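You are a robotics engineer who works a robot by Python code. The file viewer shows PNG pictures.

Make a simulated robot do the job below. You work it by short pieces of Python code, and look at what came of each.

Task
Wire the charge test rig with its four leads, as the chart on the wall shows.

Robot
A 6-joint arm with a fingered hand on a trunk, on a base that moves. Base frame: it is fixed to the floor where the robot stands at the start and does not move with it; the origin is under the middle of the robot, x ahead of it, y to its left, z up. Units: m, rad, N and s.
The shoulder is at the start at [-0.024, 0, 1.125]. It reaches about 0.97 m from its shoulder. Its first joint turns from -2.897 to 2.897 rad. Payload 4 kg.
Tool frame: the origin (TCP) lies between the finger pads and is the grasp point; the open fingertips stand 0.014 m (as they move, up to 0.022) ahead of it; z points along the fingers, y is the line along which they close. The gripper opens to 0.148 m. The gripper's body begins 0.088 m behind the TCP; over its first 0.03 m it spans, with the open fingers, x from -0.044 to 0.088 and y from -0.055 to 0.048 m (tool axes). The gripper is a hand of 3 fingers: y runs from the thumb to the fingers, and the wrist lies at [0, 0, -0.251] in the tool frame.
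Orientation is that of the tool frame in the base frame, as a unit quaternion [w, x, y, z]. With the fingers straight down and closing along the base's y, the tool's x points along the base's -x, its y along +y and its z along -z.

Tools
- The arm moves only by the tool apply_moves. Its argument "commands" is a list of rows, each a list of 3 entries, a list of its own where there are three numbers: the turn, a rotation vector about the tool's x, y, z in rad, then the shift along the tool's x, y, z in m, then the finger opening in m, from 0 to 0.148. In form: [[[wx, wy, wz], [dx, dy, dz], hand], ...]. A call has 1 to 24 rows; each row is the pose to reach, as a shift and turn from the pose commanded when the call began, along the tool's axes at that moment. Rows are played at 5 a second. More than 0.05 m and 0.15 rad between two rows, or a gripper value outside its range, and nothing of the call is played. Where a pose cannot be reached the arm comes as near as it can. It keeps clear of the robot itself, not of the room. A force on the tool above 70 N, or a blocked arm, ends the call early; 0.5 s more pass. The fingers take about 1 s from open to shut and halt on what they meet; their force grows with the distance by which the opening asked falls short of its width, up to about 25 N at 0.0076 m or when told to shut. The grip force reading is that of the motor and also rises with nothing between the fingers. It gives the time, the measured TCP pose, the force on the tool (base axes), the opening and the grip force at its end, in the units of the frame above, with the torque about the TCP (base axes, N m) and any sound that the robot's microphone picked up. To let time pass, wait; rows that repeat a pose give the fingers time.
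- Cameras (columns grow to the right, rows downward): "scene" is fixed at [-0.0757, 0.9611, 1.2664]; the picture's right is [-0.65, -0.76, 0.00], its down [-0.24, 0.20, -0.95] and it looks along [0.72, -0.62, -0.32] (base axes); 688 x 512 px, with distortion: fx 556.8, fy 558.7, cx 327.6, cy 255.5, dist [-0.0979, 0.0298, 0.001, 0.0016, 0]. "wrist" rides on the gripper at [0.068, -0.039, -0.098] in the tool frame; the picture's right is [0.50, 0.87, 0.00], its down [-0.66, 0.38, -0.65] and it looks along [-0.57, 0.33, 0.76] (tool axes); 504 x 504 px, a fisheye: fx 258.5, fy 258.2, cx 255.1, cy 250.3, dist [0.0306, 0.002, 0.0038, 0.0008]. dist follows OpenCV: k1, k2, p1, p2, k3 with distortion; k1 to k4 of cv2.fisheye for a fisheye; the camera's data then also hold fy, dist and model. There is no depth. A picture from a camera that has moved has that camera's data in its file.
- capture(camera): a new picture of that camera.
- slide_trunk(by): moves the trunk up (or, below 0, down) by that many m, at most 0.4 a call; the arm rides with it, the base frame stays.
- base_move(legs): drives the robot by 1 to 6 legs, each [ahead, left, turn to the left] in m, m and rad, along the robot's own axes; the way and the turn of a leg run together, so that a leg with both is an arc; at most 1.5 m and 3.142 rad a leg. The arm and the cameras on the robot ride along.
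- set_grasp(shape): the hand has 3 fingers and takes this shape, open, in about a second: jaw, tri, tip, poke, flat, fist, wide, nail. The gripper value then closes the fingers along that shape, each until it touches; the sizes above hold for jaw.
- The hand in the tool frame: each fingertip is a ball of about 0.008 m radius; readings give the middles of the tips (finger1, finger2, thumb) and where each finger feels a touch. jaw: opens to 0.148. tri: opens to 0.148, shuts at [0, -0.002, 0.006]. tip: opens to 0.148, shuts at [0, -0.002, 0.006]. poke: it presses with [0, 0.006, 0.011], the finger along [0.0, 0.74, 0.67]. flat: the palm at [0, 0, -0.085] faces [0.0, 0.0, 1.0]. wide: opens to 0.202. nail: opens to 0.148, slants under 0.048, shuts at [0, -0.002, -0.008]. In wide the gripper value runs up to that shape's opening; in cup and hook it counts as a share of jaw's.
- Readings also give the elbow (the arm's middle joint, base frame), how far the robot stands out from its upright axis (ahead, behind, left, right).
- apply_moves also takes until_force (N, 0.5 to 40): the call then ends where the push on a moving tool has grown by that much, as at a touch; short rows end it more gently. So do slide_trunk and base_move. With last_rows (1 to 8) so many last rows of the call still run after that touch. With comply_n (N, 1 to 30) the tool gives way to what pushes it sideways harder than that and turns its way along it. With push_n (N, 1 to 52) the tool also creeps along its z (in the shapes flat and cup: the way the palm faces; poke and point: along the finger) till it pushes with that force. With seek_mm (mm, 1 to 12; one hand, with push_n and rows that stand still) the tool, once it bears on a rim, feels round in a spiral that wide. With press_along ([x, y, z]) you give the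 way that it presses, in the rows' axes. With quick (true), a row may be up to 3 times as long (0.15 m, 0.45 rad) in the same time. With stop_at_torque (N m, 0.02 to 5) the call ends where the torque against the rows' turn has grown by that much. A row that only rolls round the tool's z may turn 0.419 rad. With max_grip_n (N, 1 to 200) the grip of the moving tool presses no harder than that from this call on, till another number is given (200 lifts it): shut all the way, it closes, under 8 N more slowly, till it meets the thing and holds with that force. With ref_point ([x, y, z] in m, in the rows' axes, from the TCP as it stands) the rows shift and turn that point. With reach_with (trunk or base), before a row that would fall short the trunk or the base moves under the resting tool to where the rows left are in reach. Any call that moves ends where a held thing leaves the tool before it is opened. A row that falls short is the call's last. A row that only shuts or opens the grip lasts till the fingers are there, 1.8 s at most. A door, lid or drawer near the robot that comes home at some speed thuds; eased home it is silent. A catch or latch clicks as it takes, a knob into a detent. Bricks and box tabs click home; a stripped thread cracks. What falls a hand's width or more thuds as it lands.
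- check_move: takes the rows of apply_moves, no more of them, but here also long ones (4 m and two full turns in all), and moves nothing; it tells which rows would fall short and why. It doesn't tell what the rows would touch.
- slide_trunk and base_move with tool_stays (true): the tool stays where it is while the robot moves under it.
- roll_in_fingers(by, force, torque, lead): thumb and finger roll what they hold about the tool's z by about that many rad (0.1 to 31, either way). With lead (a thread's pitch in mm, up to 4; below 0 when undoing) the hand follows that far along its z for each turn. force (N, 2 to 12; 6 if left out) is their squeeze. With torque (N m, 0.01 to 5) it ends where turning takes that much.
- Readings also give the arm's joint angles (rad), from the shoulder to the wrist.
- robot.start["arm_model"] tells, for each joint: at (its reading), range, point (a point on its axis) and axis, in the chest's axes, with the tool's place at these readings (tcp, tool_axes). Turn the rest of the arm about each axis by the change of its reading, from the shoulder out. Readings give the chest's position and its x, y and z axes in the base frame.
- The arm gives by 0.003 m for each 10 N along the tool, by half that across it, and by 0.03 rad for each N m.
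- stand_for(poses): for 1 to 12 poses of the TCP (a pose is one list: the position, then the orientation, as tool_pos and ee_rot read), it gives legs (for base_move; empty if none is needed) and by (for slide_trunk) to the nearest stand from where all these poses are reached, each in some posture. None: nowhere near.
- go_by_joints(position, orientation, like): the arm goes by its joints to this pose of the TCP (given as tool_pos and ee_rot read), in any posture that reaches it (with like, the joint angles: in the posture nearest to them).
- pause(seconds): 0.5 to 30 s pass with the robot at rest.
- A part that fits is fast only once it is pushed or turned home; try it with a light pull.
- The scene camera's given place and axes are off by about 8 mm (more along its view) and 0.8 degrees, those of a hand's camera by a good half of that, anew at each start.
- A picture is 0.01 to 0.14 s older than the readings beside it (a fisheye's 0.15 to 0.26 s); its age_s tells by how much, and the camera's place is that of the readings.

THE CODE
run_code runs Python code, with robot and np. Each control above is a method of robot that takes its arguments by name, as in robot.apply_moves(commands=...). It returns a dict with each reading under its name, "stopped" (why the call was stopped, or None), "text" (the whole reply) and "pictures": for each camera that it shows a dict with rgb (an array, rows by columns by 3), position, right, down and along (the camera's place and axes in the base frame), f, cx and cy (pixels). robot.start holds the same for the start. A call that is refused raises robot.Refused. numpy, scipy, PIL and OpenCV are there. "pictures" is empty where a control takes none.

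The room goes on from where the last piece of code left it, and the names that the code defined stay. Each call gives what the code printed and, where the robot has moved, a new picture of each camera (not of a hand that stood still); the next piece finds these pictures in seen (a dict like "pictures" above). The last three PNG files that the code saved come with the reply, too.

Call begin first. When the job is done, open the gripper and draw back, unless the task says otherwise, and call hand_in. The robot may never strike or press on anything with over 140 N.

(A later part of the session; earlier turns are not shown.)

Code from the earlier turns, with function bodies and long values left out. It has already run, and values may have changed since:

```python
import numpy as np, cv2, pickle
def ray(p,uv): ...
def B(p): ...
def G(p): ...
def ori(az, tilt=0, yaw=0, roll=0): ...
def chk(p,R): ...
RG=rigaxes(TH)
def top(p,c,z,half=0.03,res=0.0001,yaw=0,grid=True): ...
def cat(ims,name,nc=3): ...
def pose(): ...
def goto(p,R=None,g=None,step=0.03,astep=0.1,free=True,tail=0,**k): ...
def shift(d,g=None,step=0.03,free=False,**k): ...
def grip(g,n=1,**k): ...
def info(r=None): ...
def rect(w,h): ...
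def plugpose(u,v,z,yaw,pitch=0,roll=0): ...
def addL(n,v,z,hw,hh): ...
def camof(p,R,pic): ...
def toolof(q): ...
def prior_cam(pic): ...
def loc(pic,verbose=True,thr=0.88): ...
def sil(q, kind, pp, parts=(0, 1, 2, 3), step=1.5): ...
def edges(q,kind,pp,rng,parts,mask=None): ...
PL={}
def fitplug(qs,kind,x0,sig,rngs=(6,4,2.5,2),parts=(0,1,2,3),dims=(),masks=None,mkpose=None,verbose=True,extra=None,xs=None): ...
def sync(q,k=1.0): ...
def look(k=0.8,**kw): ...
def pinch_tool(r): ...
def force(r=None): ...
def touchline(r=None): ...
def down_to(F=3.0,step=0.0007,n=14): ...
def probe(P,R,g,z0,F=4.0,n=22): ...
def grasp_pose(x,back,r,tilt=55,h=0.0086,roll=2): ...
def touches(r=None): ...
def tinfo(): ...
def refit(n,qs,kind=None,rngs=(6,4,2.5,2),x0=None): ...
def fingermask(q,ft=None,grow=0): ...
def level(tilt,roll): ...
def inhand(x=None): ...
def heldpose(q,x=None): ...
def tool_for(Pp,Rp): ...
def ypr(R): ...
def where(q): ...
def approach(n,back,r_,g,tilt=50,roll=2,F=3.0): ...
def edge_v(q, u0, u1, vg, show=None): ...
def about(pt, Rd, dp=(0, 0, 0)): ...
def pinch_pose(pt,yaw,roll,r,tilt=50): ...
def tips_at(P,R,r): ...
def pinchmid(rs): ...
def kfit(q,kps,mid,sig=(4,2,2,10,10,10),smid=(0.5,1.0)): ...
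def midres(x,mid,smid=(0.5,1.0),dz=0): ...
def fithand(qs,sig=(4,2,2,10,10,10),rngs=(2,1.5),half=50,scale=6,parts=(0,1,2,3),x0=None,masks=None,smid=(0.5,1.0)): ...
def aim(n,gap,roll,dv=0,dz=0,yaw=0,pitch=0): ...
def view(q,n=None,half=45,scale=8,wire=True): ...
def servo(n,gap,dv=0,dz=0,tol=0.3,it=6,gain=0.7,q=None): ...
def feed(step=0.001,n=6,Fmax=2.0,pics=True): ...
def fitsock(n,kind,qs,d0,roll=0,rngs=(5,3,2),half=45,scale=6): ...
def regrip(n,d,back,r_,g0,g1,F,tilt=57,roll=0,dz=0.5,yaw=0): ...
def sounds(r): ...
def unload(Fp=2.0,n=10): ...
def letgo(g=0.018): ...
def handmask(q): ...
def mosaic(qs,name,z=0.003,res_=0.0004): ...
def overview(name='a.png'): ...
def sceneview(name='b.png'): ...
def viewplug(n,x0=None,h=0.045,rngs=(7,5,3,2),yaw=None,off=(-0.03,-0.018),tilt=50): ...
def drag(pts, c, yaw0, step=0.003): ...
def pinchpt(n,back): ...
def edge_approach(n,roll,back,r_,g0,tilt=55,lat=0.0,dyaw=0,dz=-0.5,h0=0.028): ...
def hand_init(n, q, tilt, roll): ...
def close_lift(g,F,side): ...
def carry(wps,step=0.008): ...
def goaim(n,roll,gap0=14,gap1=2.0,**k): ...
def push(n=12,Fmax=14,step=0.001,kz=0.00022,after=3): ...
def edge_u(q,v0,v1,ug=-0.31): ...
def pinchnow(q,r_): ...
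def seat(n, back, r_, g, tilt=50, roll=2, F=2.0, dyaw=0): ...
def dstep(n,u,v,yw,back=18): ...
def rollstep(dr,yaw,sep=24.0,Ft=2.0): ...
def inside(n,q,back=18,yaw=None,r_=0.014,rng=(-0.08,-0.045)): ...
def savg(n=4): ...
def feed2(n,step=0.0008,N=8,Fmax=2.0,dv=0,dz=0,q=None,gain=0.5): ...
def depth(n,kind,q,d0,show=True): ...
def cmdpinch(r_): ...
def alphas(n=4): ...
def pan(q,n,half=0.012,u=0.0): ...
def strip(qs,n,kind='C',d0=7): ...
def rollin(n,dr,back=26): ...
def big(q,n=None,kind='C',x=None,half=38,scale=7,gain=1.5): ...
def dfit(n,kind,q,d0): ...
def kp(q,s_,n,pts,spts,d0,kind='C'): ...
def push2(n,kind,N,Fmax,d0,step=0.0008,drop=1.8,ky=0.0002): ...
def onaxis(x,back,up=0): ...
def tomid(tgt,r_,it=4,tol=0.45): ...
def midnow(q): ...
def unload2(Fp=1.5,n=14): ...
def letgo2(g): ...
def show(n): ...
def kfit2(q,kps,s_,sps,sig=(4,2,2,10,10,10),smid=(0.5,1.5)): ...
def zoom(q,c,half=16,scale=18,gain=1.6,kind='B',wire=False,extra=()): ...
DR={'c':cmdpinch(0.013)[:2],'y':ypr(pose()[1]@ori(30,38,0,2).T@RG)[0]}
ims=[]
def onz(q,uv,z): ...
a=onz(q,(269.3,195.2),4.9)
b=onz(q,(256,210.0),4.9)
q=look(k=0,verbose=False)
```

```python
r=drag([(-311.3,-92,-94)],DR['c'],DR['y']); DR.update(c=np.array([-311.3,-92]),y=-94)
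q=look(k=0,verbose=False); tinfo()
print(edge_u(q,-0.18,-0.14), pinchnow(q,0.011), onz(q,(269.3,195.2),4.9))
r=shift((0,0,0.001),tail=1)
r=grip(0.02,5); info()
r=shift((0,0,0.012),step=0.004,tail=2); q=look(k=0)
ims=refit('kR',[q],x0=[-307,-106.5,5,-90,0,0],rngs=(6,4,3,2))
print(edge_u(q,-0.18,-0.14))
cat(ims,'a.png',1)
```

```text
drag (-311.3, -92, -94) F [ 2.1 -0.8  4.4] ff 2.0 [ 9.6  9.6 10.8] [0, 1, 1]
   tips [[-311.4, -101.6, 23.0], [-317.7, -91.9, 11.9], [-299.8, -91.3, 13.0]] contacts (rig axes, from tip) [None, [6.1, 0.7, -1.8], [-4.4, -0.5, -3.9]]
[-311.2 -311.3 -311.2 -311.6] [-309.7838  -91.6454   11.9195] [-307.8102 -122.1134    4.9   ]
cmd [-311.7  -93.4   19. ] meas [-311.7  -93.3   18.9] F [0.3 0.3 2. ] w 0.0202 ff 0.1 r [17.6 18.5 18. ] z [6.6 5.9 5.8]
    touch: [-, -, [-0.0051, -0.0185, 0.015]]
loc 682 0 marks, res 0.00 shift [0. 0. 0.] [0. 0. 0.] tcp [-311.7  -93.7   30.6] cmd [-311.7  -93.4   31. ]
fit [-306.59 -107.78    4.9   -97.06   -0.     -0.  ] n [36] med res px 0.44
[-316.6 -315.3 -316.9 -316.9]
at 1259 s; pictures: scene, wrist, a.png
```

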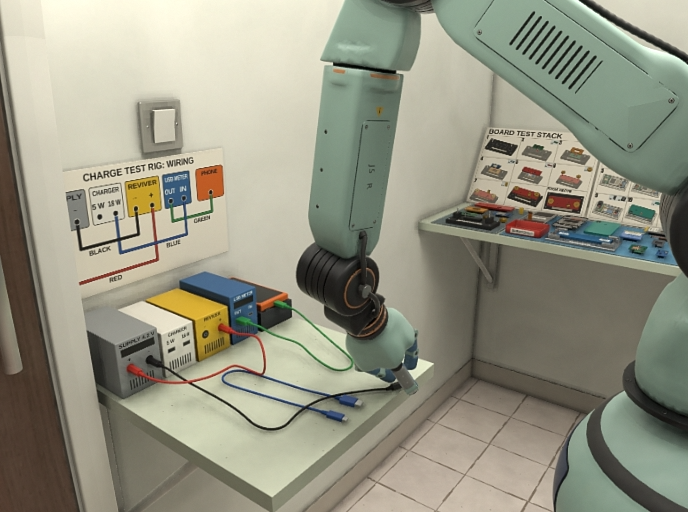

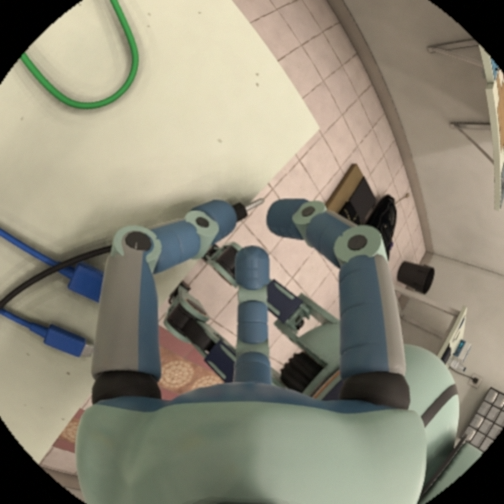

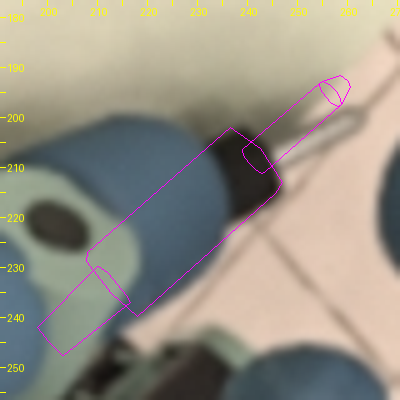

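```python
r=shift((0,0,0.012),step=0.006,tail=1)
a,ims=viewplug('kR',x0=np.array([-308,-107.8,4.9,-105,0,0]),yaw=-90,tilt=50,h=0.04)
print(edge_u(a,-0.18,-0.14),edge_u(a,-0.08,-0.045))
t=top(a,(-0.305,-0.1),0.0,half=0.04,res=0.0002)
cat([ims[0],t],'a.png',2)
```

```text
loc 683 0 marks, res 0.00 shift [0. 0. 0.] [0. 0. 0.] tcp [-324.4  -65.    40.7] cmd [-325.2  -65.1   40.1]
fit [-307.42 -108.6     4.88 -113.87    0.01    0.  ] n [86] med res px 0.14
[-310.5 -310.6 -310.6 -310.6] [-303.8 -305.2 -308.4 -304.4]
at 1261 s; pictures: scene, wrist, a.png
```

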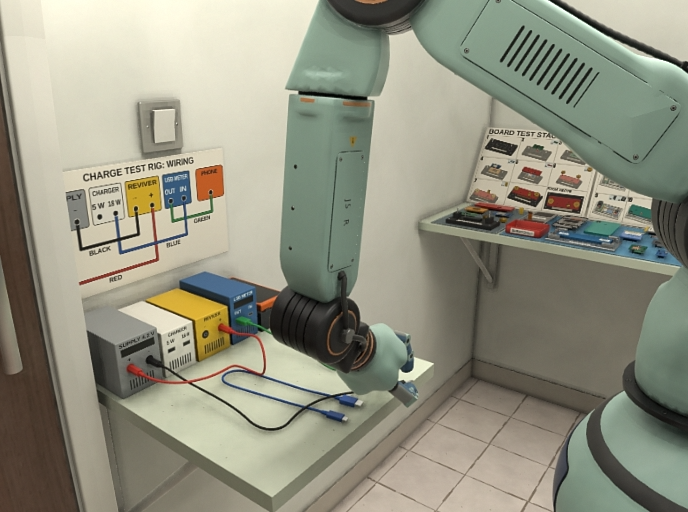

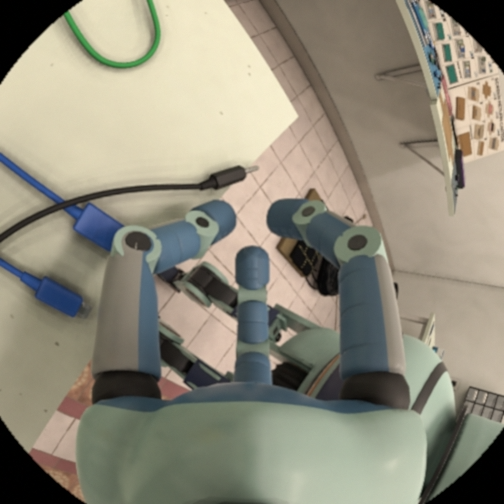

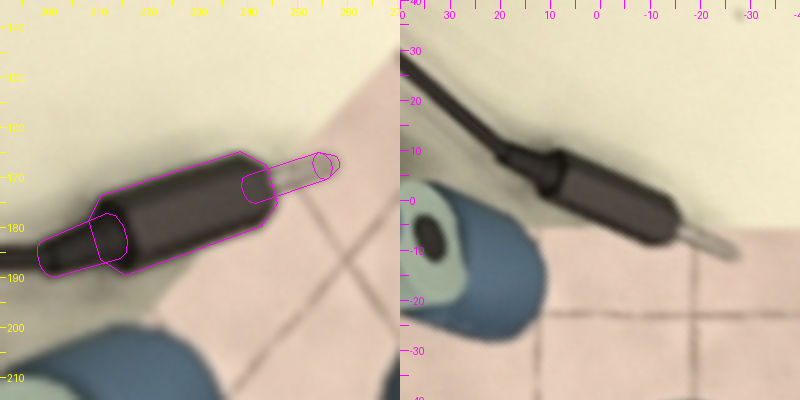

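```python
def place(pt,yaw,roll,r_,g0,tilt=55,n=None,h0=0.028):
    P,R=pinch_pose(pt,yaw,roll,r_,tilt=tilt)
    print(tips_at(P,R,0.008+g0/2).round(1).tolist(),tips_at(P,R,r_).round(1).tolist())
    goto(P+[0,0,h0],R,g=g0,step=0.01,astep=0.08,tail=2,free=False); q=look(k=0.6,verbose=False)
    goto(P+[0,0,0.008],R,step=0.005,tail=2,free=False); q=look(k=0.6,verbose=False)
    if n: refit(n,[q],rngs=(4,3,2))
    return P,R,q
P,R,q=place((-307.3,-90,4.4),-92,25,0.0125,0.03,n='kR'); info(); tinfo()
print(edge_u(q,-0.18,-0.14))
cat([zoom(q,(240,225),half=60,scale=5,gain=1.1)],'a.png',1)
```

```text
[[-318.0, -106.4, 26.1], [-323.4, -86.4, -7.9], [-287.3, -87.7, 8.9]] [[-314.2, -100.5, 18.3], [-317.1, -89.7, -0.2], [-297.5, -90.3, 9.0]]
fit [-308.06 -108.63    4.91 -113.92    0.03   -0.  ] n [87] med res px 0.15
cmd [-311.1  -89.2   19.8] meas [-310.7  -89.2   19.6] F [ 0.3 -0.2  0.1] w 0.0311 ff 0.0 r [22.9 22.9 22.5] z [5.9 6.3 5.8]
   tips [[-318.9, -106.9, 33.0], [-322.4, -86.9, -1.0], [-287.7, -88.5, 16.6]] contacts (rig axes, from tip) [None, None, None]
[-317.6 -311.3 -311.4 -311.4]
at 1264 s; pictures: scene, wrist, a.png
```

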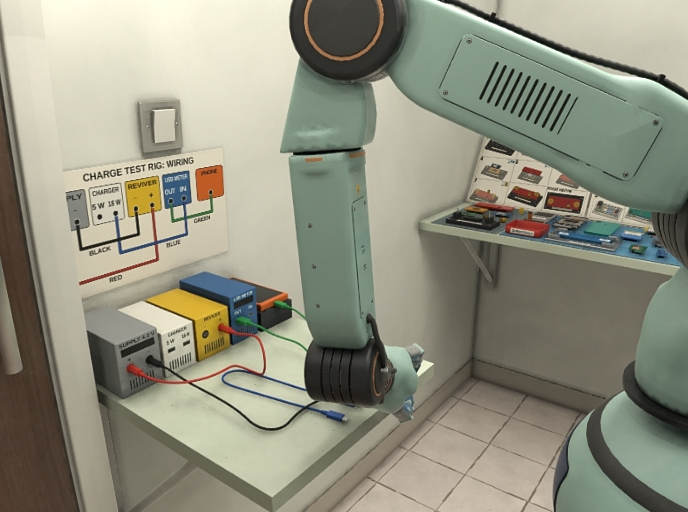

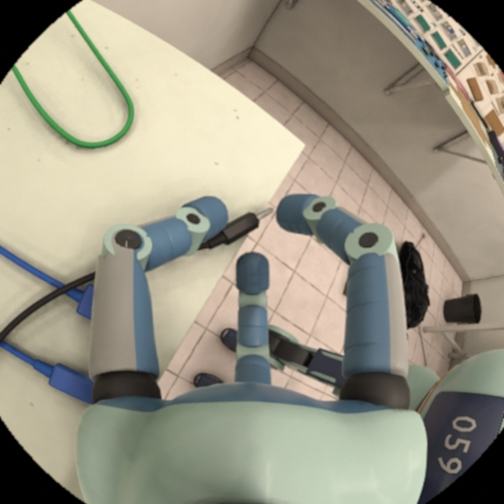

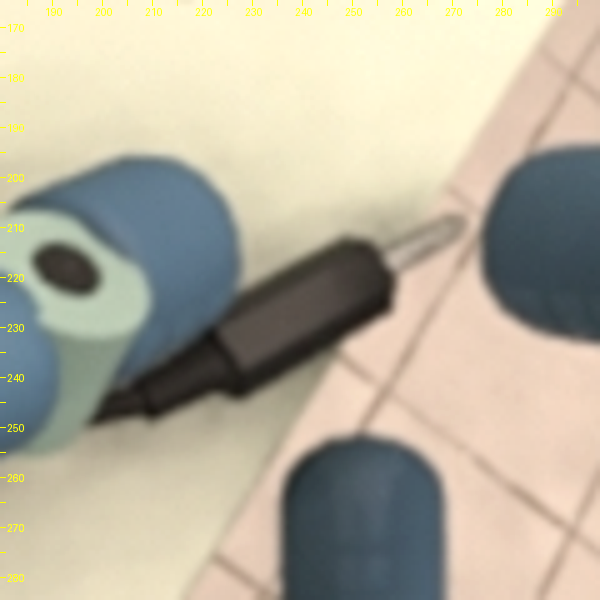

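```python
r=shift((0.001,-0.0005,0),g=0.036,tail=3)
r=shift((0,0,-0.0075),step=0.002,tail=3); info(); tinfo()
q=look(k=0,verbose=False); ims=refit('kR',[q],rngs=(4,3,2))
for g in (0.03,0.025,0.021):
    r=grip(g,3); q=look(k=0,verbose=False); ims+=refit('kR',[q],rngs=(6,4,3,2)); info(); 
tinfo(); print(edge_u(q,-0.18,-0.14))
cat(ims,'a.png',4)
```

```text
cmd [-310.1  -89.7   12.3] meas [-309.7  -89.1   11. ] F [ 0.2 -0.1  0. ] w 0.0367 ff 0.0 r [26.3 25.9 25.6] z [6.3 6.  6.4]
   tips [[-318.8, -109.0, 26.7], [-324.2, -86.1, -11.0], [-283.6, -87.6, 7.1]] contacts (rig axes, from tip) [None, None, None]
fit [-307.94 -109.2     4.91 -113.81    0.02    0.  ] n [106] med res px 0.14
fit [-307.84 -109.05    4.88 -113.67   -0.     -0.  ] n [77] med res px 0.14
cmd [-310.1  -89.7   12.3] meas [-309.6  -89.1   11.1] F [-0.1 -0.1 -0. ] w 0.0287 ff 0.1 r [22.  23.4 22. ] z [5.7 6.1 6.1]
fit [-311.26 -109.06    4.89 -116.71    0.     -0.  ] n [48] med res px 0.78
cmd [-310.1  -89.7   12.3] meas [-309.7  -89.1   11.1] F [-0.1  0.1  0. ] w 0.0243 ff 0.2 r [21.  20.1 21.3] z [5.9 5.3 6. ]
fit [-313.79 -107.38    4.9  -122.37   -0.      0.  ] n [43] med res px 0.82
cmd [-310.1  -89.7   12.3] meas [-309.7  -89.1   11.1] F [ 0.1 -0.   0.1] w 0.02 ff 0.1 r [17.4 17.3 18.8] z [4.9 5.9 5.5]
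   tips [[-315.3, -102.9, 21.3], [-318.7, -88.4, -4.8], [-290.4, -88.6, 7.8]] contacts (rig axes, from tip) [None, None, None]
[-316.9 -311.  -310.9 -311. ]
at 1270 s; pictures: scene, wrist, a.png
```

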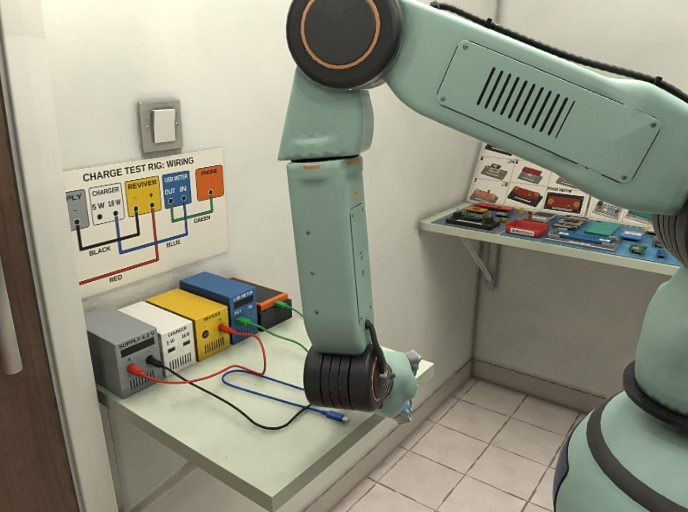

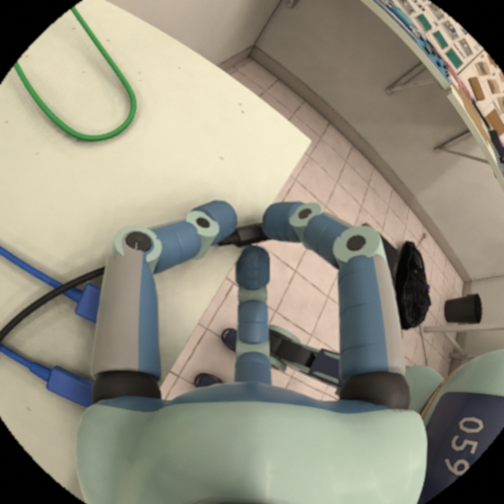

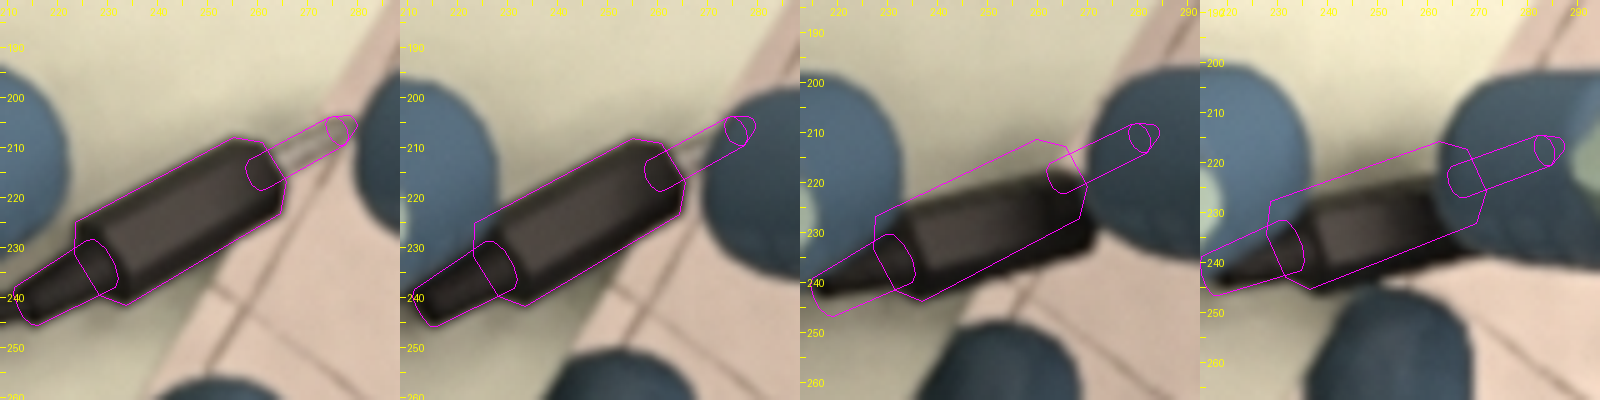

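```python
r=grip(0.04,3)
q=look(k=0,verbose=False); ims=refit('kR',[q],x0=[-317,-103,4.9,-132,0,0],rngs=(6,4,3,2)); tinfo()
cat([ims[0],top(q,(-0.305,-0.09),0.0049,half=0.04,res=0.0002)],'a.png',2)
```

```text
fit [-317.74 -105.28    4.86 -133.16   -0.02    0.  ] n [105] med res px 0.21
   tips [[-319.3, -109.2, 28.3], [-325.3, -85.0, -12.3], [-280.9, -86.9, 8.4]] contacts (rig axes, from tip) [None, None, None]
at 1271 s; pictures: scene, wrist, a.png
```

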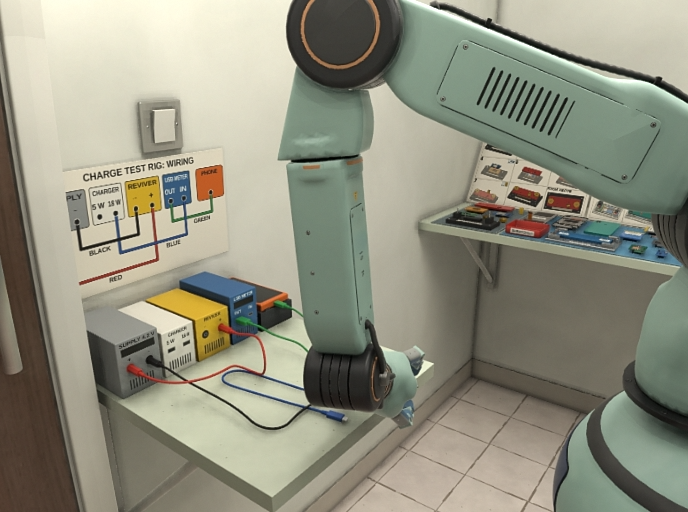

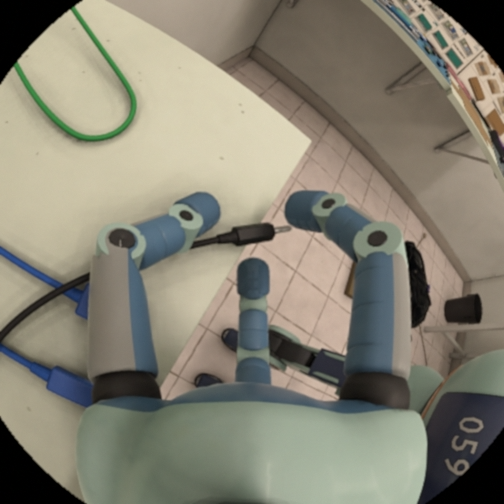

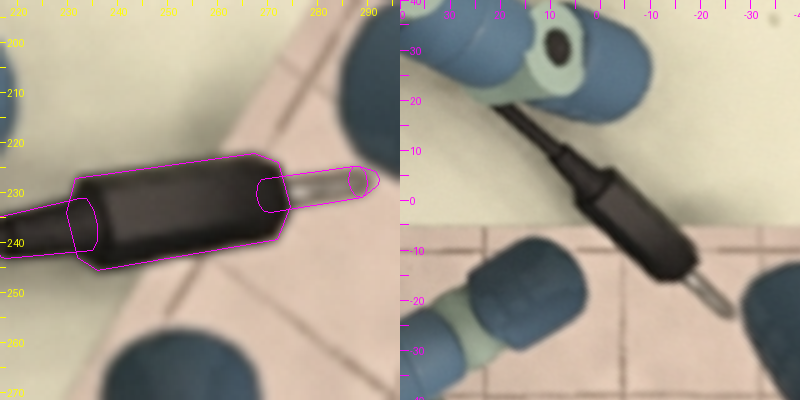

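```python
r=shift((-0.003,0.004,0.0),tail=1)
r=shift((0,0,0.035),step=0.006,tail=1)
P,R=pinch_pose((-308,-95,8.6),-128,2,0.013,tilt=45); print(chk(P+[0,0,0.03],R))
r=goto(P+[0,0,0.025],R,g=0.018,step=0.01,astep=0.08,tail=2)
q=look(k=0,verbose=False); ims=refit('kR',[q],rngs=(6,4,3,2))
q,im2=seat('kR',14,0.013,0.018,tilt=45,dyaw=4,F=1.5)
cat(ims+im2,'a.png',2)
```

```text
every row is in reach
fingertips at the last pose, as now bent (base frame): [[0.415, 0.379, 0.883], [0.407, 0.415, 0.852], [0.451, 0.395, 0.855]]
fit [-318.46 -103.78    4.91 -131.22    0.     -0.  ] n [23] med res px 0.21
fit [-317.98 -103.64    4.9  -131.19   -0.02   -0.01] n [78] med res px 0.15
fit [-316.69 -103.94    4.93 -131.33   -0.     -0.03] n [87] med res px 0.27
   err [ 0.9 -0.1]
cmd [-308.3  -93.4   18.9] meas [-309.2  -91.7   19.2] F [ 0.1 -0.6  2. ] w 0.0192 ff 0.1 r [16.  16.6 15.5] z [5.5 6.2 4.4]
    touch: [-, -, [-0.0051, -0.0177, 0.0146]]
   tips [[-318.5, -103.6, 26.6], [-319.2, -82.1, 8.2], [-296.8, -98.0, 11.1]] contacts (rig axes, from tip) [None, None, [-2.2, -2.6, -11.1]]
fit [-317.66 -103.39    4.88 -130.7    -0.03   -0.03] n [86] med res px 0.22
   err [ 1.  -0.6]
at 1281 s; pictures: scene, wrist, a.png
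```

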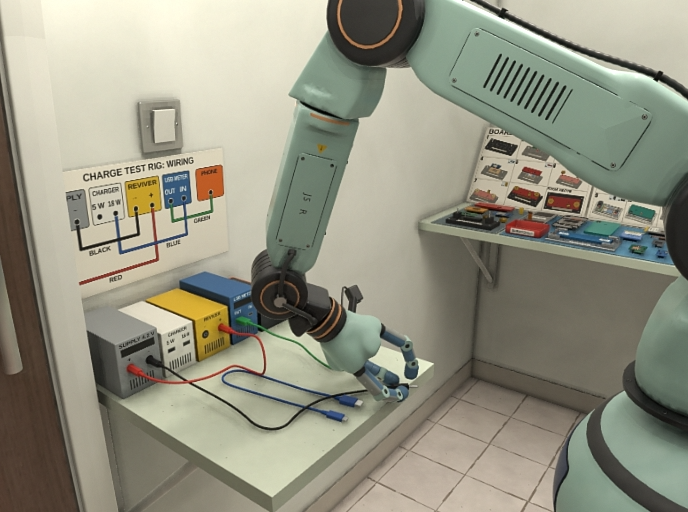

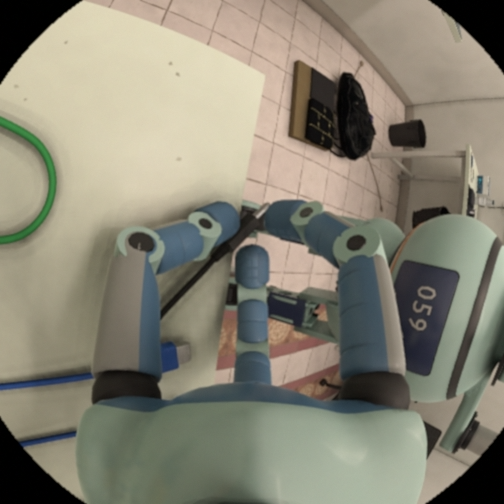

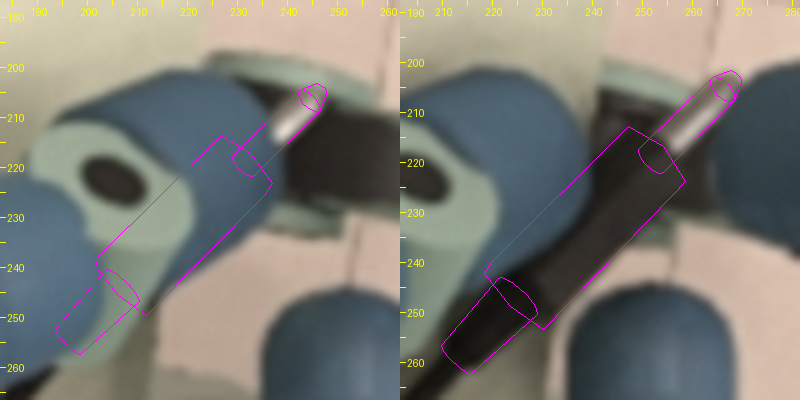

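```python
r=grip(0.008,6,max_grip_n=2.0); info(); tinfo()
DR={'c':cmdpinch(0.013)[:2],'y':ypr(pose()[1]@ori(30,45,0,2).T@RG)[0]}; print(DR)
ims=[]
for u,v,y in [(-305,-94,-105),(-305,-96,-82)]:
    r=drag([(u,v,y)],DR['c'],DR['y']); DR.update(c=np.array([u,v]),y=y)
    q=look(k=0,verbose=False); tinfo(); ims.append(zoom(q,(246,228),half=45,scale=7,gain=1.2))
print(edge_u(q,-0.18,-0.14), pinchnow(q,0.011))
cat(ims,'a.png',2)
```

```text
cmd [-308.3  -93.4   18.9] meas [-309.1  -91.6   18.8] F [ 0.1 -0.2  0.3] w 0.0111 ff 1.6 r [10.1 12.2 11.7] z [4.4 5.5 5.2]
    touch: [-, [-0.0092, 0.0003, 0.0082], [-0.0054, -0.0078, 0.007]]
   tips [[-315.2, -99.8, 22.8], [-317.4, -85.2, 10.5], [-300.5, -97.5, 11.3]] contacts (rig axes, from tip) [None, [4.6, -4.0, -3.2], [-4.4, 4.1, -3.4]]
{'c': array([-307.8219,  -93.2865]), 'y': np.float64(-127.06801889346924)}
drag (-305, -94, -105) F [0.5 1.5 0.7] ff 1.9 [10.1 12.2 11.7] [0, 1, 1]
   tips [[-308.1, -103.1, 22.4], [-315.5, -90.4, 10.1], [-295.3, -95.5, 10.9]] contacts (rig axes, from tip) [None, [6.0, -2.9, -4.1], [-5.1, 2.7, -3.7]]
drag (-305, -96, -82) F [0.7 0.2 2.2] ff 2.2 [10.1 12.2 11.7] [0, 1, 1]
   tips [[-305.0, -105.0, 21.8], [-316.9, -96.3, 9.6], [-296.3, -93.0, 10.3]] contacts (rig axes, from tip) [None, [4.9, -0.6, -4.5], [-5.7, 1.2, -3.9]]
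[-316.5 -311.5 -311.4 -311.2] [-305.9748  -95.763    10.6834]
at 1288 s; pictures: scene, wrist, a.png
```

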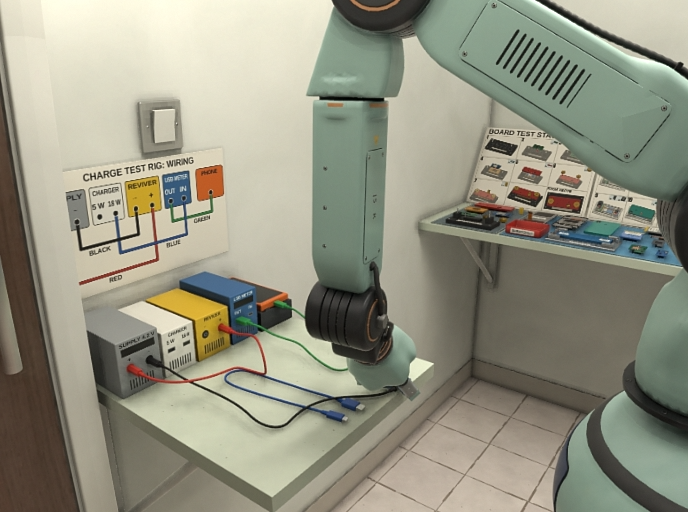

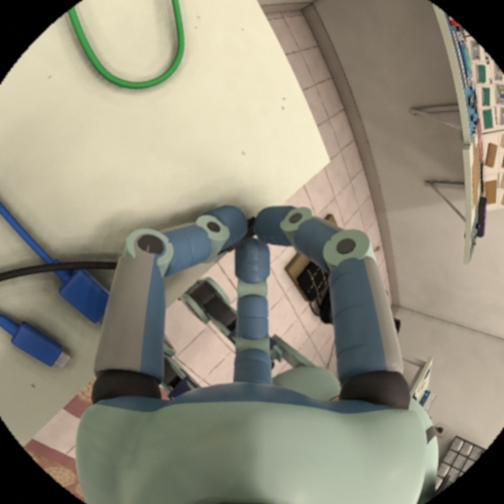

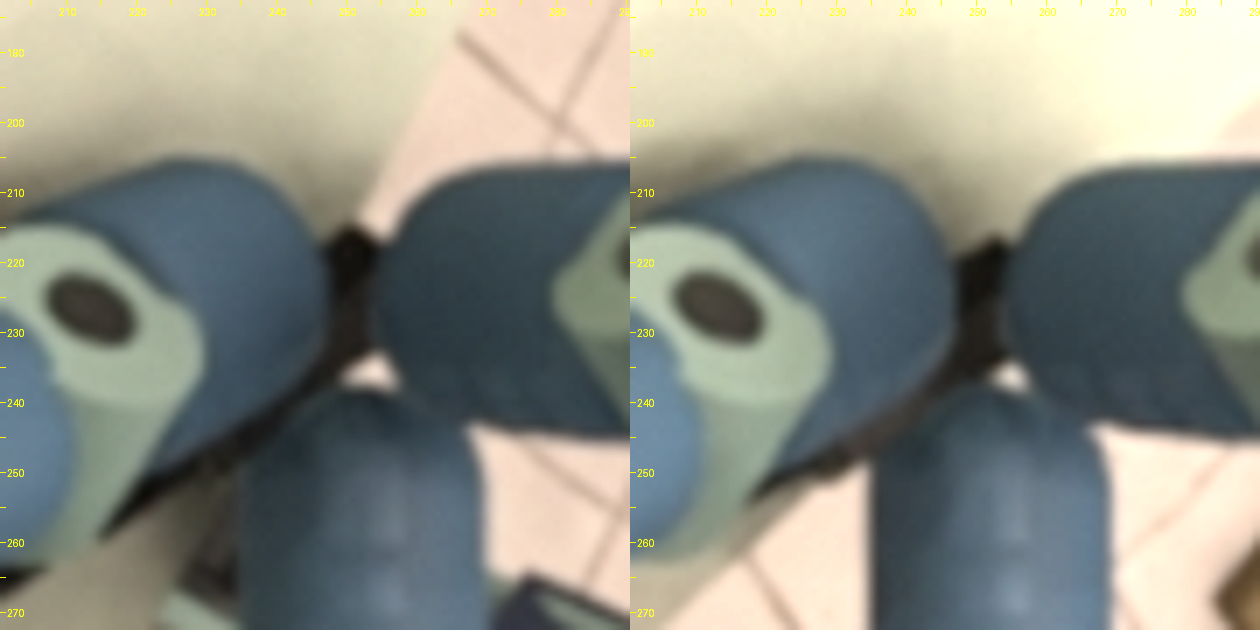

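```python
ims=[]
for u,v,y in [(-305,-114,-82),(-306,-98,-80)]:
    r=drag([(u,v,y)],DR['c'],DR['y']); DR.update(c=np.array([u,v]),y=y)
    q=look(k=0,verbose=False); tinfo(); ims.append(zoom(q,(246,228),half=45,scale=7,gain=1.2))
print(edge_u(q,-0.18,-0.14), pinchnow(q,0.011))
cat(ims,'a.png',2)
```

```text
drag (-305, -114, -82) F [-0.3  1.1  2.8] ff 1.8 [10.1 12.2 11.7] [0, 1, 1]
   tips [[-303.7, -121.3, 23.5], [-315.6, -112.6, 11.2], [-294.9, -109.3, 12.0]] contacts (rig axes, from tip) [None, [6.3, -0.1, -2.6], [-6.5, 0.4, -1.7]]
drag (-306, -98, -80) F [ 1.9 -0.4  1.6] ff 2.0 [10.1 12.2 11.7] [0, 1, 1]
   tips [[-303.5, -106.1, 22.5], [-315.7, -97.8, 10.1], [-295.1, -93.9, 10.9]] contacts (rig axes, from tip) [None, [6.6, 0.3, -2.3], [-6.0, -0.0, -2.6]]
[-310.8 -310.7 -310.7 -310.6] [-305.1632  -98.3188   10.8465]
at 1291 s; pictures: scene, wrist, a.png
```

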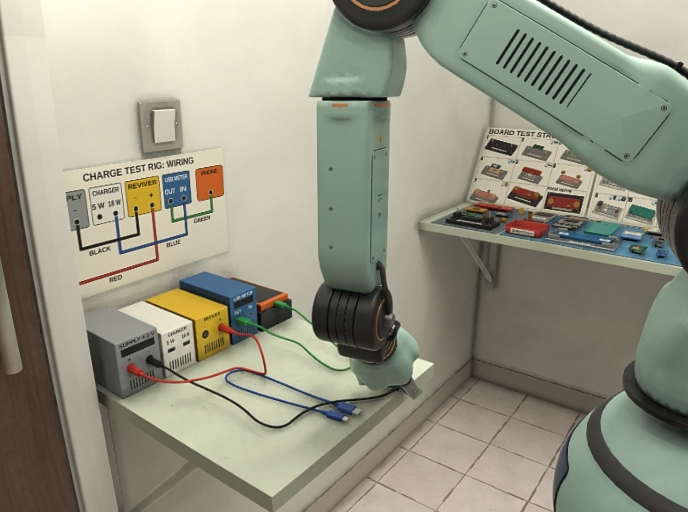

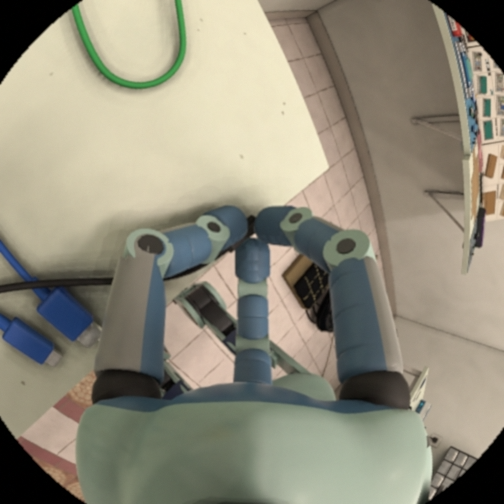

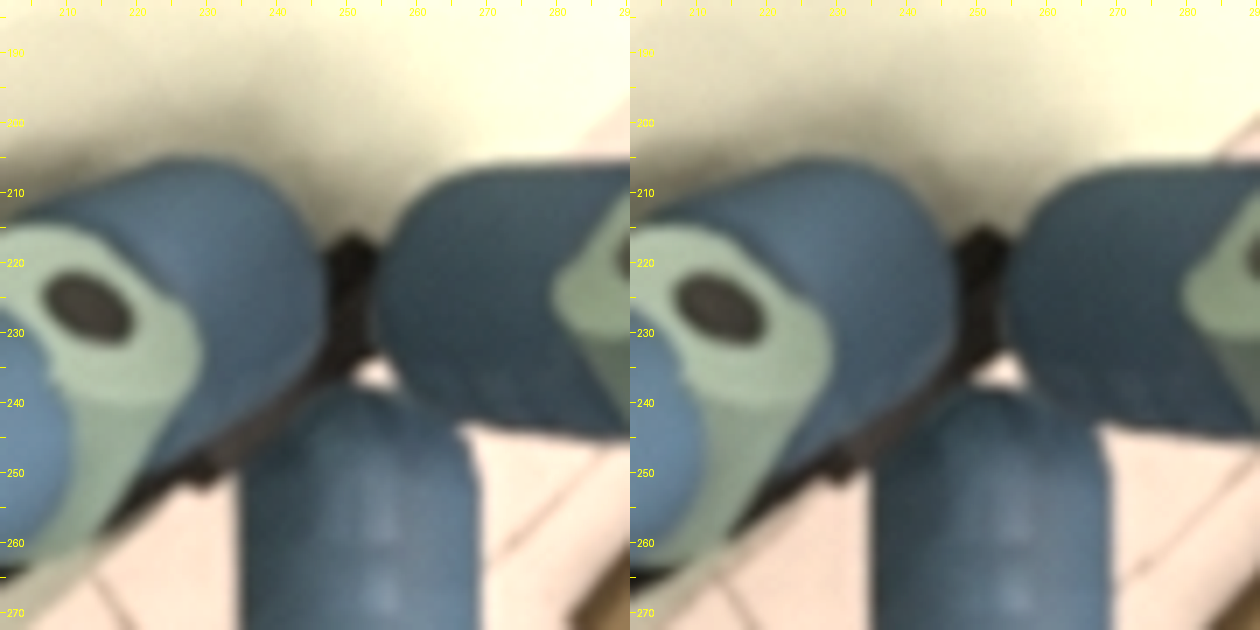

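```python
r=drag([(-307.5,-98,-80)],DR['c'],DR['y']); DR.update(c=np.array([-307.5,-98]),y=-80)
r=shift((0,0,0.0012),tail=2); info()
r=grip(0.014,5); info(); tinfo()
q=look(k=0,verbose=False); ims=refit('kR',[q],x0=[-307,-111,4.9,-90,0,0],rngs=(6,4,3,2))
r=shift((0,0,0.008),step=0.002,tail=1)
r=shift((0,0,0.004),g=0.022,step=0.004,tail=2); q=look(k=0,verbose=False)
ims+=refit('kR',[q],rngs=(6,4,3,2))
print(edge_u(q,-0.18,-0.14))
cat(ims,'a.png',2)
```

```text
drag (-307.5, -98, -80) F [ 1.4 -1.   1.3] ff 2.2 [10.1 12.2 11.7] [0, 1, 1]
cmd [-307.7  -98.4   20.1] meas [-306.7  -96.6   19.8] F [0.6 0.4 0.7] w 0.0108 ff 2.1 r [10.1 11.6 11.7] z [4.4 4.4 5.2]
    touch: [-, [-0.0093, -0.0002, 0.0086], [-0.0059, -0.0069, 0.0073]]
cmd [-307.7  -98.4   20.1] meas [-306.7  -96.7   19.8] F [ 0.  -0.1  0.2] w 0.0141 ff 0.1 r [11.8 12.1 13.7] z [3.6 5.6 4.6]
   tips [[-305.4, -107.5, 25.6], [-316.8, -98.4, 11.4], [-295.2, -92.8, 11.8]] contacts (rig axes, from tip) [None, None, None]
fit [-306.22 -111.22    4.91  -92.04    0.01   -0.01] n [44] med res px 0.50
fit [-306.62 -112.49    4.9  -103.29   -0.      0.  ] n [34] med res px 0.53
[-314.2 -315.4 -311.2 -311.1]
at 1296 s; pictures: scene, wrist, a.png
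```

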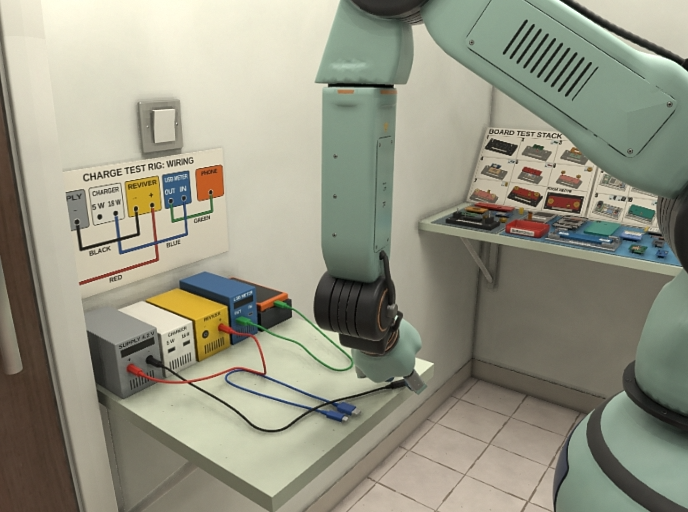

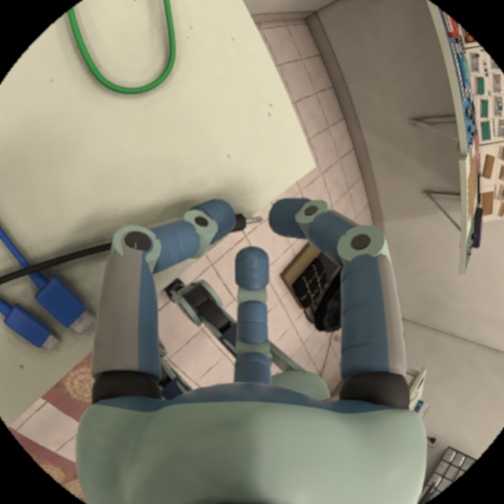

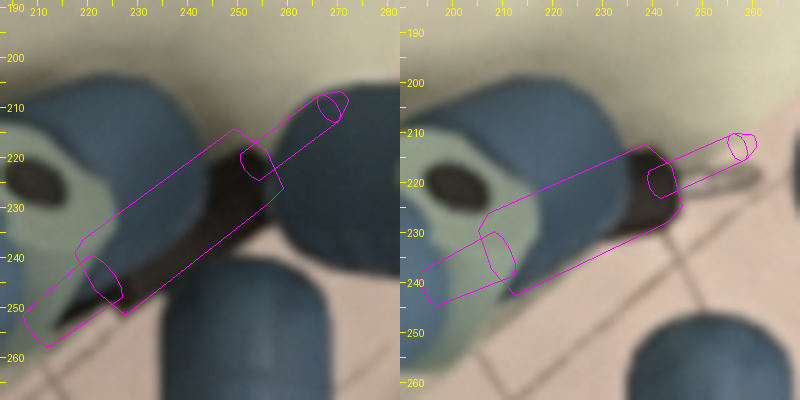

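```python
r=shift((0,0,0.012),step=0.006,tail=1)
a,ims=viewplug('kR',x0=np.array([-308,-112,4.9,-114,0,0]),yaw=-105,tilt=50,h=0.04)
print(edge_u(a,-0.18,-0.14))
t=top(a,(-0.27,-0.05),0.002,half=0.1,res=0.00025)
cat([ims[0]],'a.png',2); cat([t],'b.png',1)
```

```text
loc 701 0 marks, res 0.00 shift [0. 0. 0.] [0. 0. 0.] tcp [-314.8  -66.3   40.1] cmd [-314.4  -66.3   39.9]
fit [-306.6  -112.07    4.91 -117.07    0.02    0.  ] n [94] med res px 0.12
[-310.  -310.2 -310.3 -310.3]
at 1298 s; pictures: scene, wrist, a.png, b.png
```

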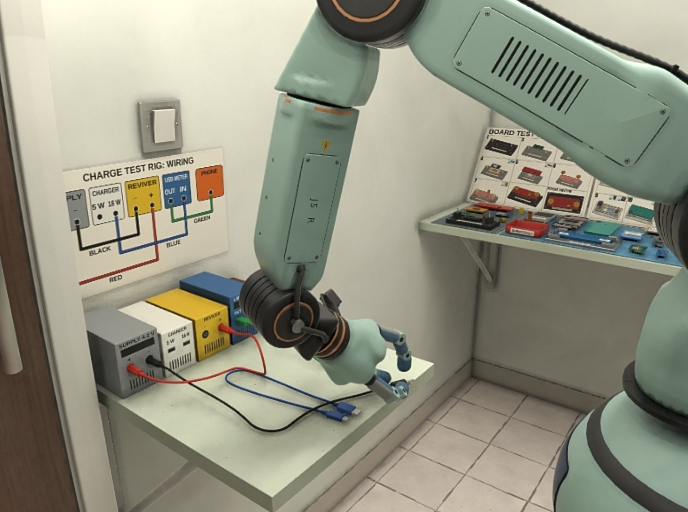

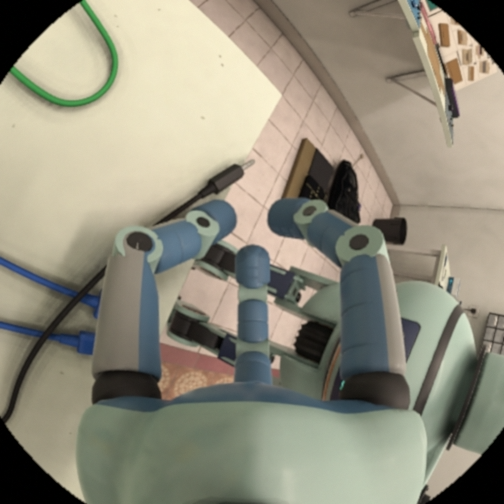

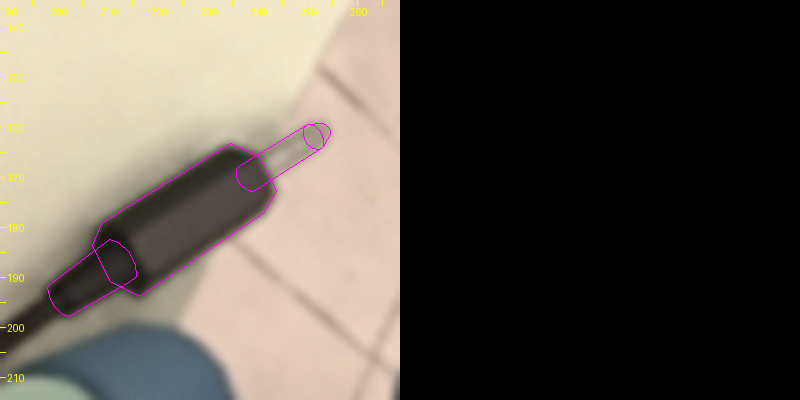

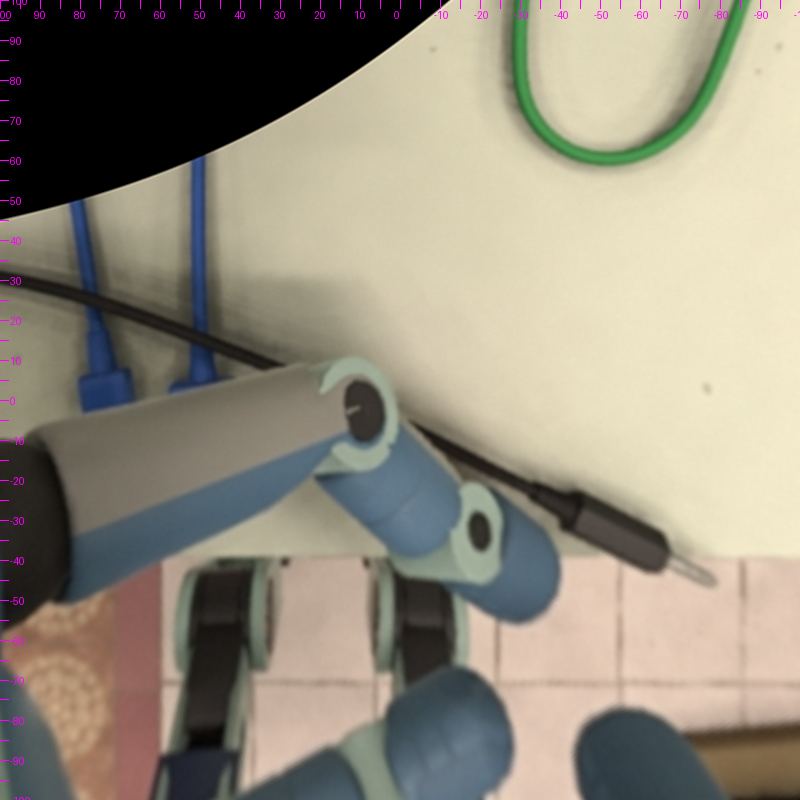

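```python
q,ims=seat('kR',16,0.013,0.018,tilt=45,dyaw=3,F=1.5)
r=grip(0.008,6,max_grip_n=2.0); info(); tinfo()
DR={'c':cmdpinch(0.013)[:2],'y':ypr(pose()[1]@ori(30,45,0,2).T@RG)[0]}; print(DR)
c0=DR['c'].copy(); y0=DR['y']
for du,dv,dy in [(-13,-6,4),(-9.5,0,4)]:
    r=drag([(c0[0]+du,c0[1]+dv,y0+dy)],DR['c'],DR['y']); DR.update(c=c0+[du,dv],y=y0+dy)
    q=look(k=0,verbose=False); tinfo()
r=shift((0,0,0.001),tail=2)
r=grip(0.016,5); info(); tinfo()
q=look(k=0,verbose=False); p_=pinchnow(q,0.013); ims+=refit('kR',[q],x0=[p_[0]-7,p_[1]-14.5,4.9,-115,0,0],rngs=(6,4,3,2))
print(edge_u(q,-0.18,-0.14), pinchpt('kR',19))
cat(ims,'a.png',2)
```

```text
fit [-307.43 -111.24    4.91 -116.9     0.01   -0.01] n [81] med res px 0.18
fit [-307.32 -111.54    4.93 -116.9     0.02   -0.02] n [87] med res px 0.19
   err [-0.3 -1.2]
cmd [-300.6  -97.7   18.2] meas [-300.7  -96.2   18.8] F [ 0.9 -0.   2.9] w 0.018 ff 0.0 r [17.3 17.3 15.8] z [6.1 6.9 6.3]
    touch: [-, [-0.0159, 0.0047, 0.0153], [-0.0054, -0.0178, 0.0153]]
   tips [[-306.9, -111.6, 26.7], [-313.6, -89.3, 7.3], [-287.4, -100.7, 9.2]] contacts (rig axes, from tip) [None, [1.4, -4.9, -7.9], [-1.5, -2.0, -10.3]]
fit [-308.01 -110.85    4.92 -116.67    0.01    0.  ] n [89] med res px 0.22
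   err [0.6 0.4]
cmd [-300.6  -97.7   18.2] meas [-300.6  -96.5   18.8] F [ 0.1 -0.1  1. ] w 0.0127 ff 1.8 r [11.6 12.  12.1] z [4.8 5.1 4.7]
    touch: [-, [-0.0103, -0.0004, 0.0081], [-0.0048, -0.0092, 0.0074]]
   tips [[-306.4, -106.6, 23.5], [-310.6, -92.4, 11.5], [-290.4, -99.8, 11.4]] contacts (rig axes, from tip) [None, [6.3, -1.7, -5.0], [-4.3, 1.7, -3.8]]
{'c': array([-300.2088,  -97.4822]), 'y': np.float64(-113.84463799810521)}
drag (np.float64(-313.20875464647435), np.float64(-103.48220956359323), np.float64(-109.84463799810521)) F [-0.2  0.4  1.2] ff 1.9 [11.6 11.6 11.7] [0, 1, 1]
   tips [[-319.0, -113.5, 24.2], [-323.2, -99.2, 11.7], [-303.8, -105.6, 12.8]] contacts (rig axes, from tip) [None, [5.6, -2.6, -3.9], [-4.7, 2.2, -4.8]]
drag (np.float64(-309.70875464647435), np.float64(-97.48220956359323), np.float64(-109.84463799810521)) F [-0.2 -0.5  1.2] ff 2.3 [10.8 11.4 11.7] [0, 1, 1]
   tips [[-313.0, -109.1, 23.1], [-318.5, -95.1, 12.1], [-298.8, -101.2, 12.5]] contacts (rig axes, from tip) [None, [6.0, -3.5, -4.2], [-5.9, 1.8, -5.1]]
cmd [-310.1  -97.7   19.2] meas [-309.1  -99.    18.2] F [ 0.1 -0.2  0.4] w 0.016 ff 0.1 r [13.8 13.4 14.7] z [4.2 5.1 6. ]
    touch: [-, -, [-0.0052, -0.0154, 0.0149]]
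   tips [[-313.8, -110.8, 24.9], [-319.6, -94.2, 9.7], [-296.3, -102.8, 9.5]] contacts (rig axes, from tip) [None, None, [-2.6, -1.8, -10.0]]
fit [-316.5  -111.88    4.89 -117.44    0.01    0.01] n [61] med res px 0.22
[-311.4 -311.3 -311.4 -311.4] [-307.7457  -95.0195]
at 1311 s; pictures: scene, wrist, a.png
```

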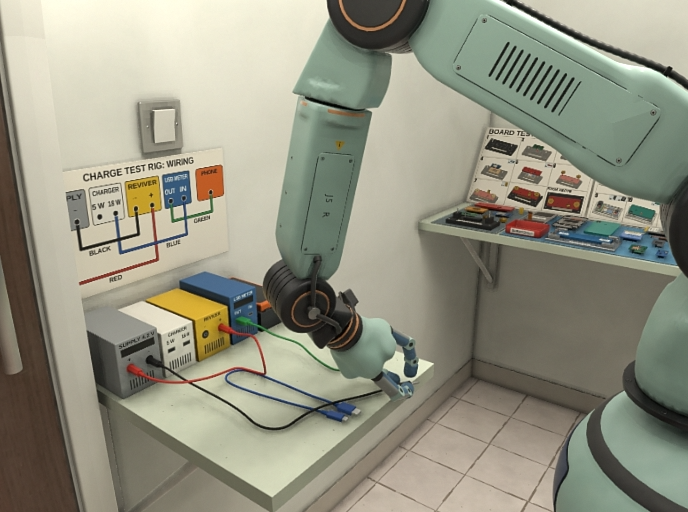

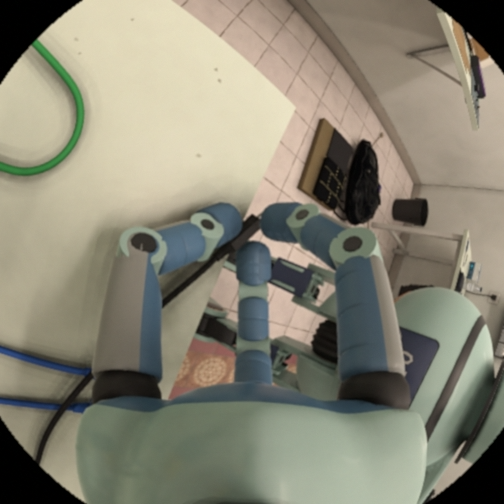

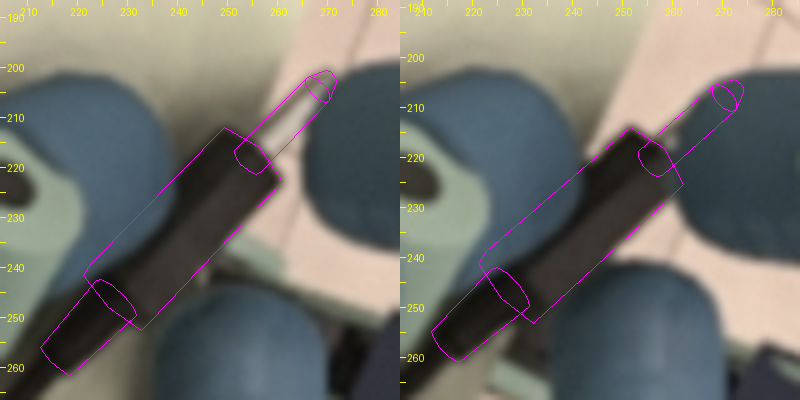

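```python
r=shift((0,0,0.003),g=0.02,step=0.002,tail=2)
r=shift((0,0,0.012),step=0.004,tail=1)
q1,ims=edge_approach('kR',roll=25,back=18.5,r_=0.0125,g0=0.022,dyaw=3,h0=0.02)
print(PL['kR'],edge_u(q1,-0.18,-0.14),pinchpt('kR',18.5))
cat(ims,'a.png',1)
```

```text
[[-321.9, -105.0, 23.1], [-319.8, -88.1, -5.0], [-292.6, -100.4, 8.9]] [[-318.3, -102.6, 18.3], [-316.9, -91.4, -0.2], [-299.0, -99.5, 9.0]]
loc 708 0 marks, res 0.00 shift [0. 0. 0.] [0. 0. 0.] tcp [-311.3  -94.    31.1] cmd [-310.7  -92.8   32.2]
loc 709 0 marks, res 0.00 shift [0. 0. 0.] [0. 0. 0.] tcp [-311.   -92.3   20.3] cmd [-310.7  -92.8   20.2]
cmd [-310.7  -92.8   14.2] meas [-310.   -92.6   16.1] F [-0.2  0.2 -0.2] w 0.0228 ff 0.0 r [19.3 18.4 19. ] z [5.6 5.8 6.1]
fit [-316.93 -112.29    4.85 -117.87   -0.02    0.01] n [107] med res px 0.17
   err [-0.2  0.2 -3.7] F [-0.2  0.2 -0.2] [0, 0, 0]
fit [-316.4  -112.06    4.79 -117.9    -0.03    0.02] n [109] med res px 0.27
   err [1.  1.2 1.2] F [0.  0.1 0.4] [0, 0, 1]
fit [-315.26 -113.16    4.82 -117.8    -0.02    0.01] n [105] med res px 0.23
   err [-0.4 -0.4 -1.4] F [-0.5  0.1 -0.1] [0, 1, 0]
cmd [-310.1  -91.6   12.1] meas [-307.6  -92.5   13.7] F [-0.5  0.1 -0.1] w 0.0216 ff 0.1 r [19.3 20.2 19. ] z [5.6 5.7 6.1]
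    touch: [-, [-0.0158, 0.0026, 0.0047], -]
   tips [[-319.2, -104.4, 25.0], [-317.5, -87.0, -4.0], [-289.6, -100.5, 10.8]] contacts (rig axes, from tip) [None, [7.8, -1.0, 1.8], None]
[-315.2566 -113.1561    4.8194 -117.7884   -0.0196    0.0126] [-310.3 -310.5 -310.5 -310.5] [-306.6318  -96.7896]
at 1320 s; pictures: scene, wrist, a.png
```

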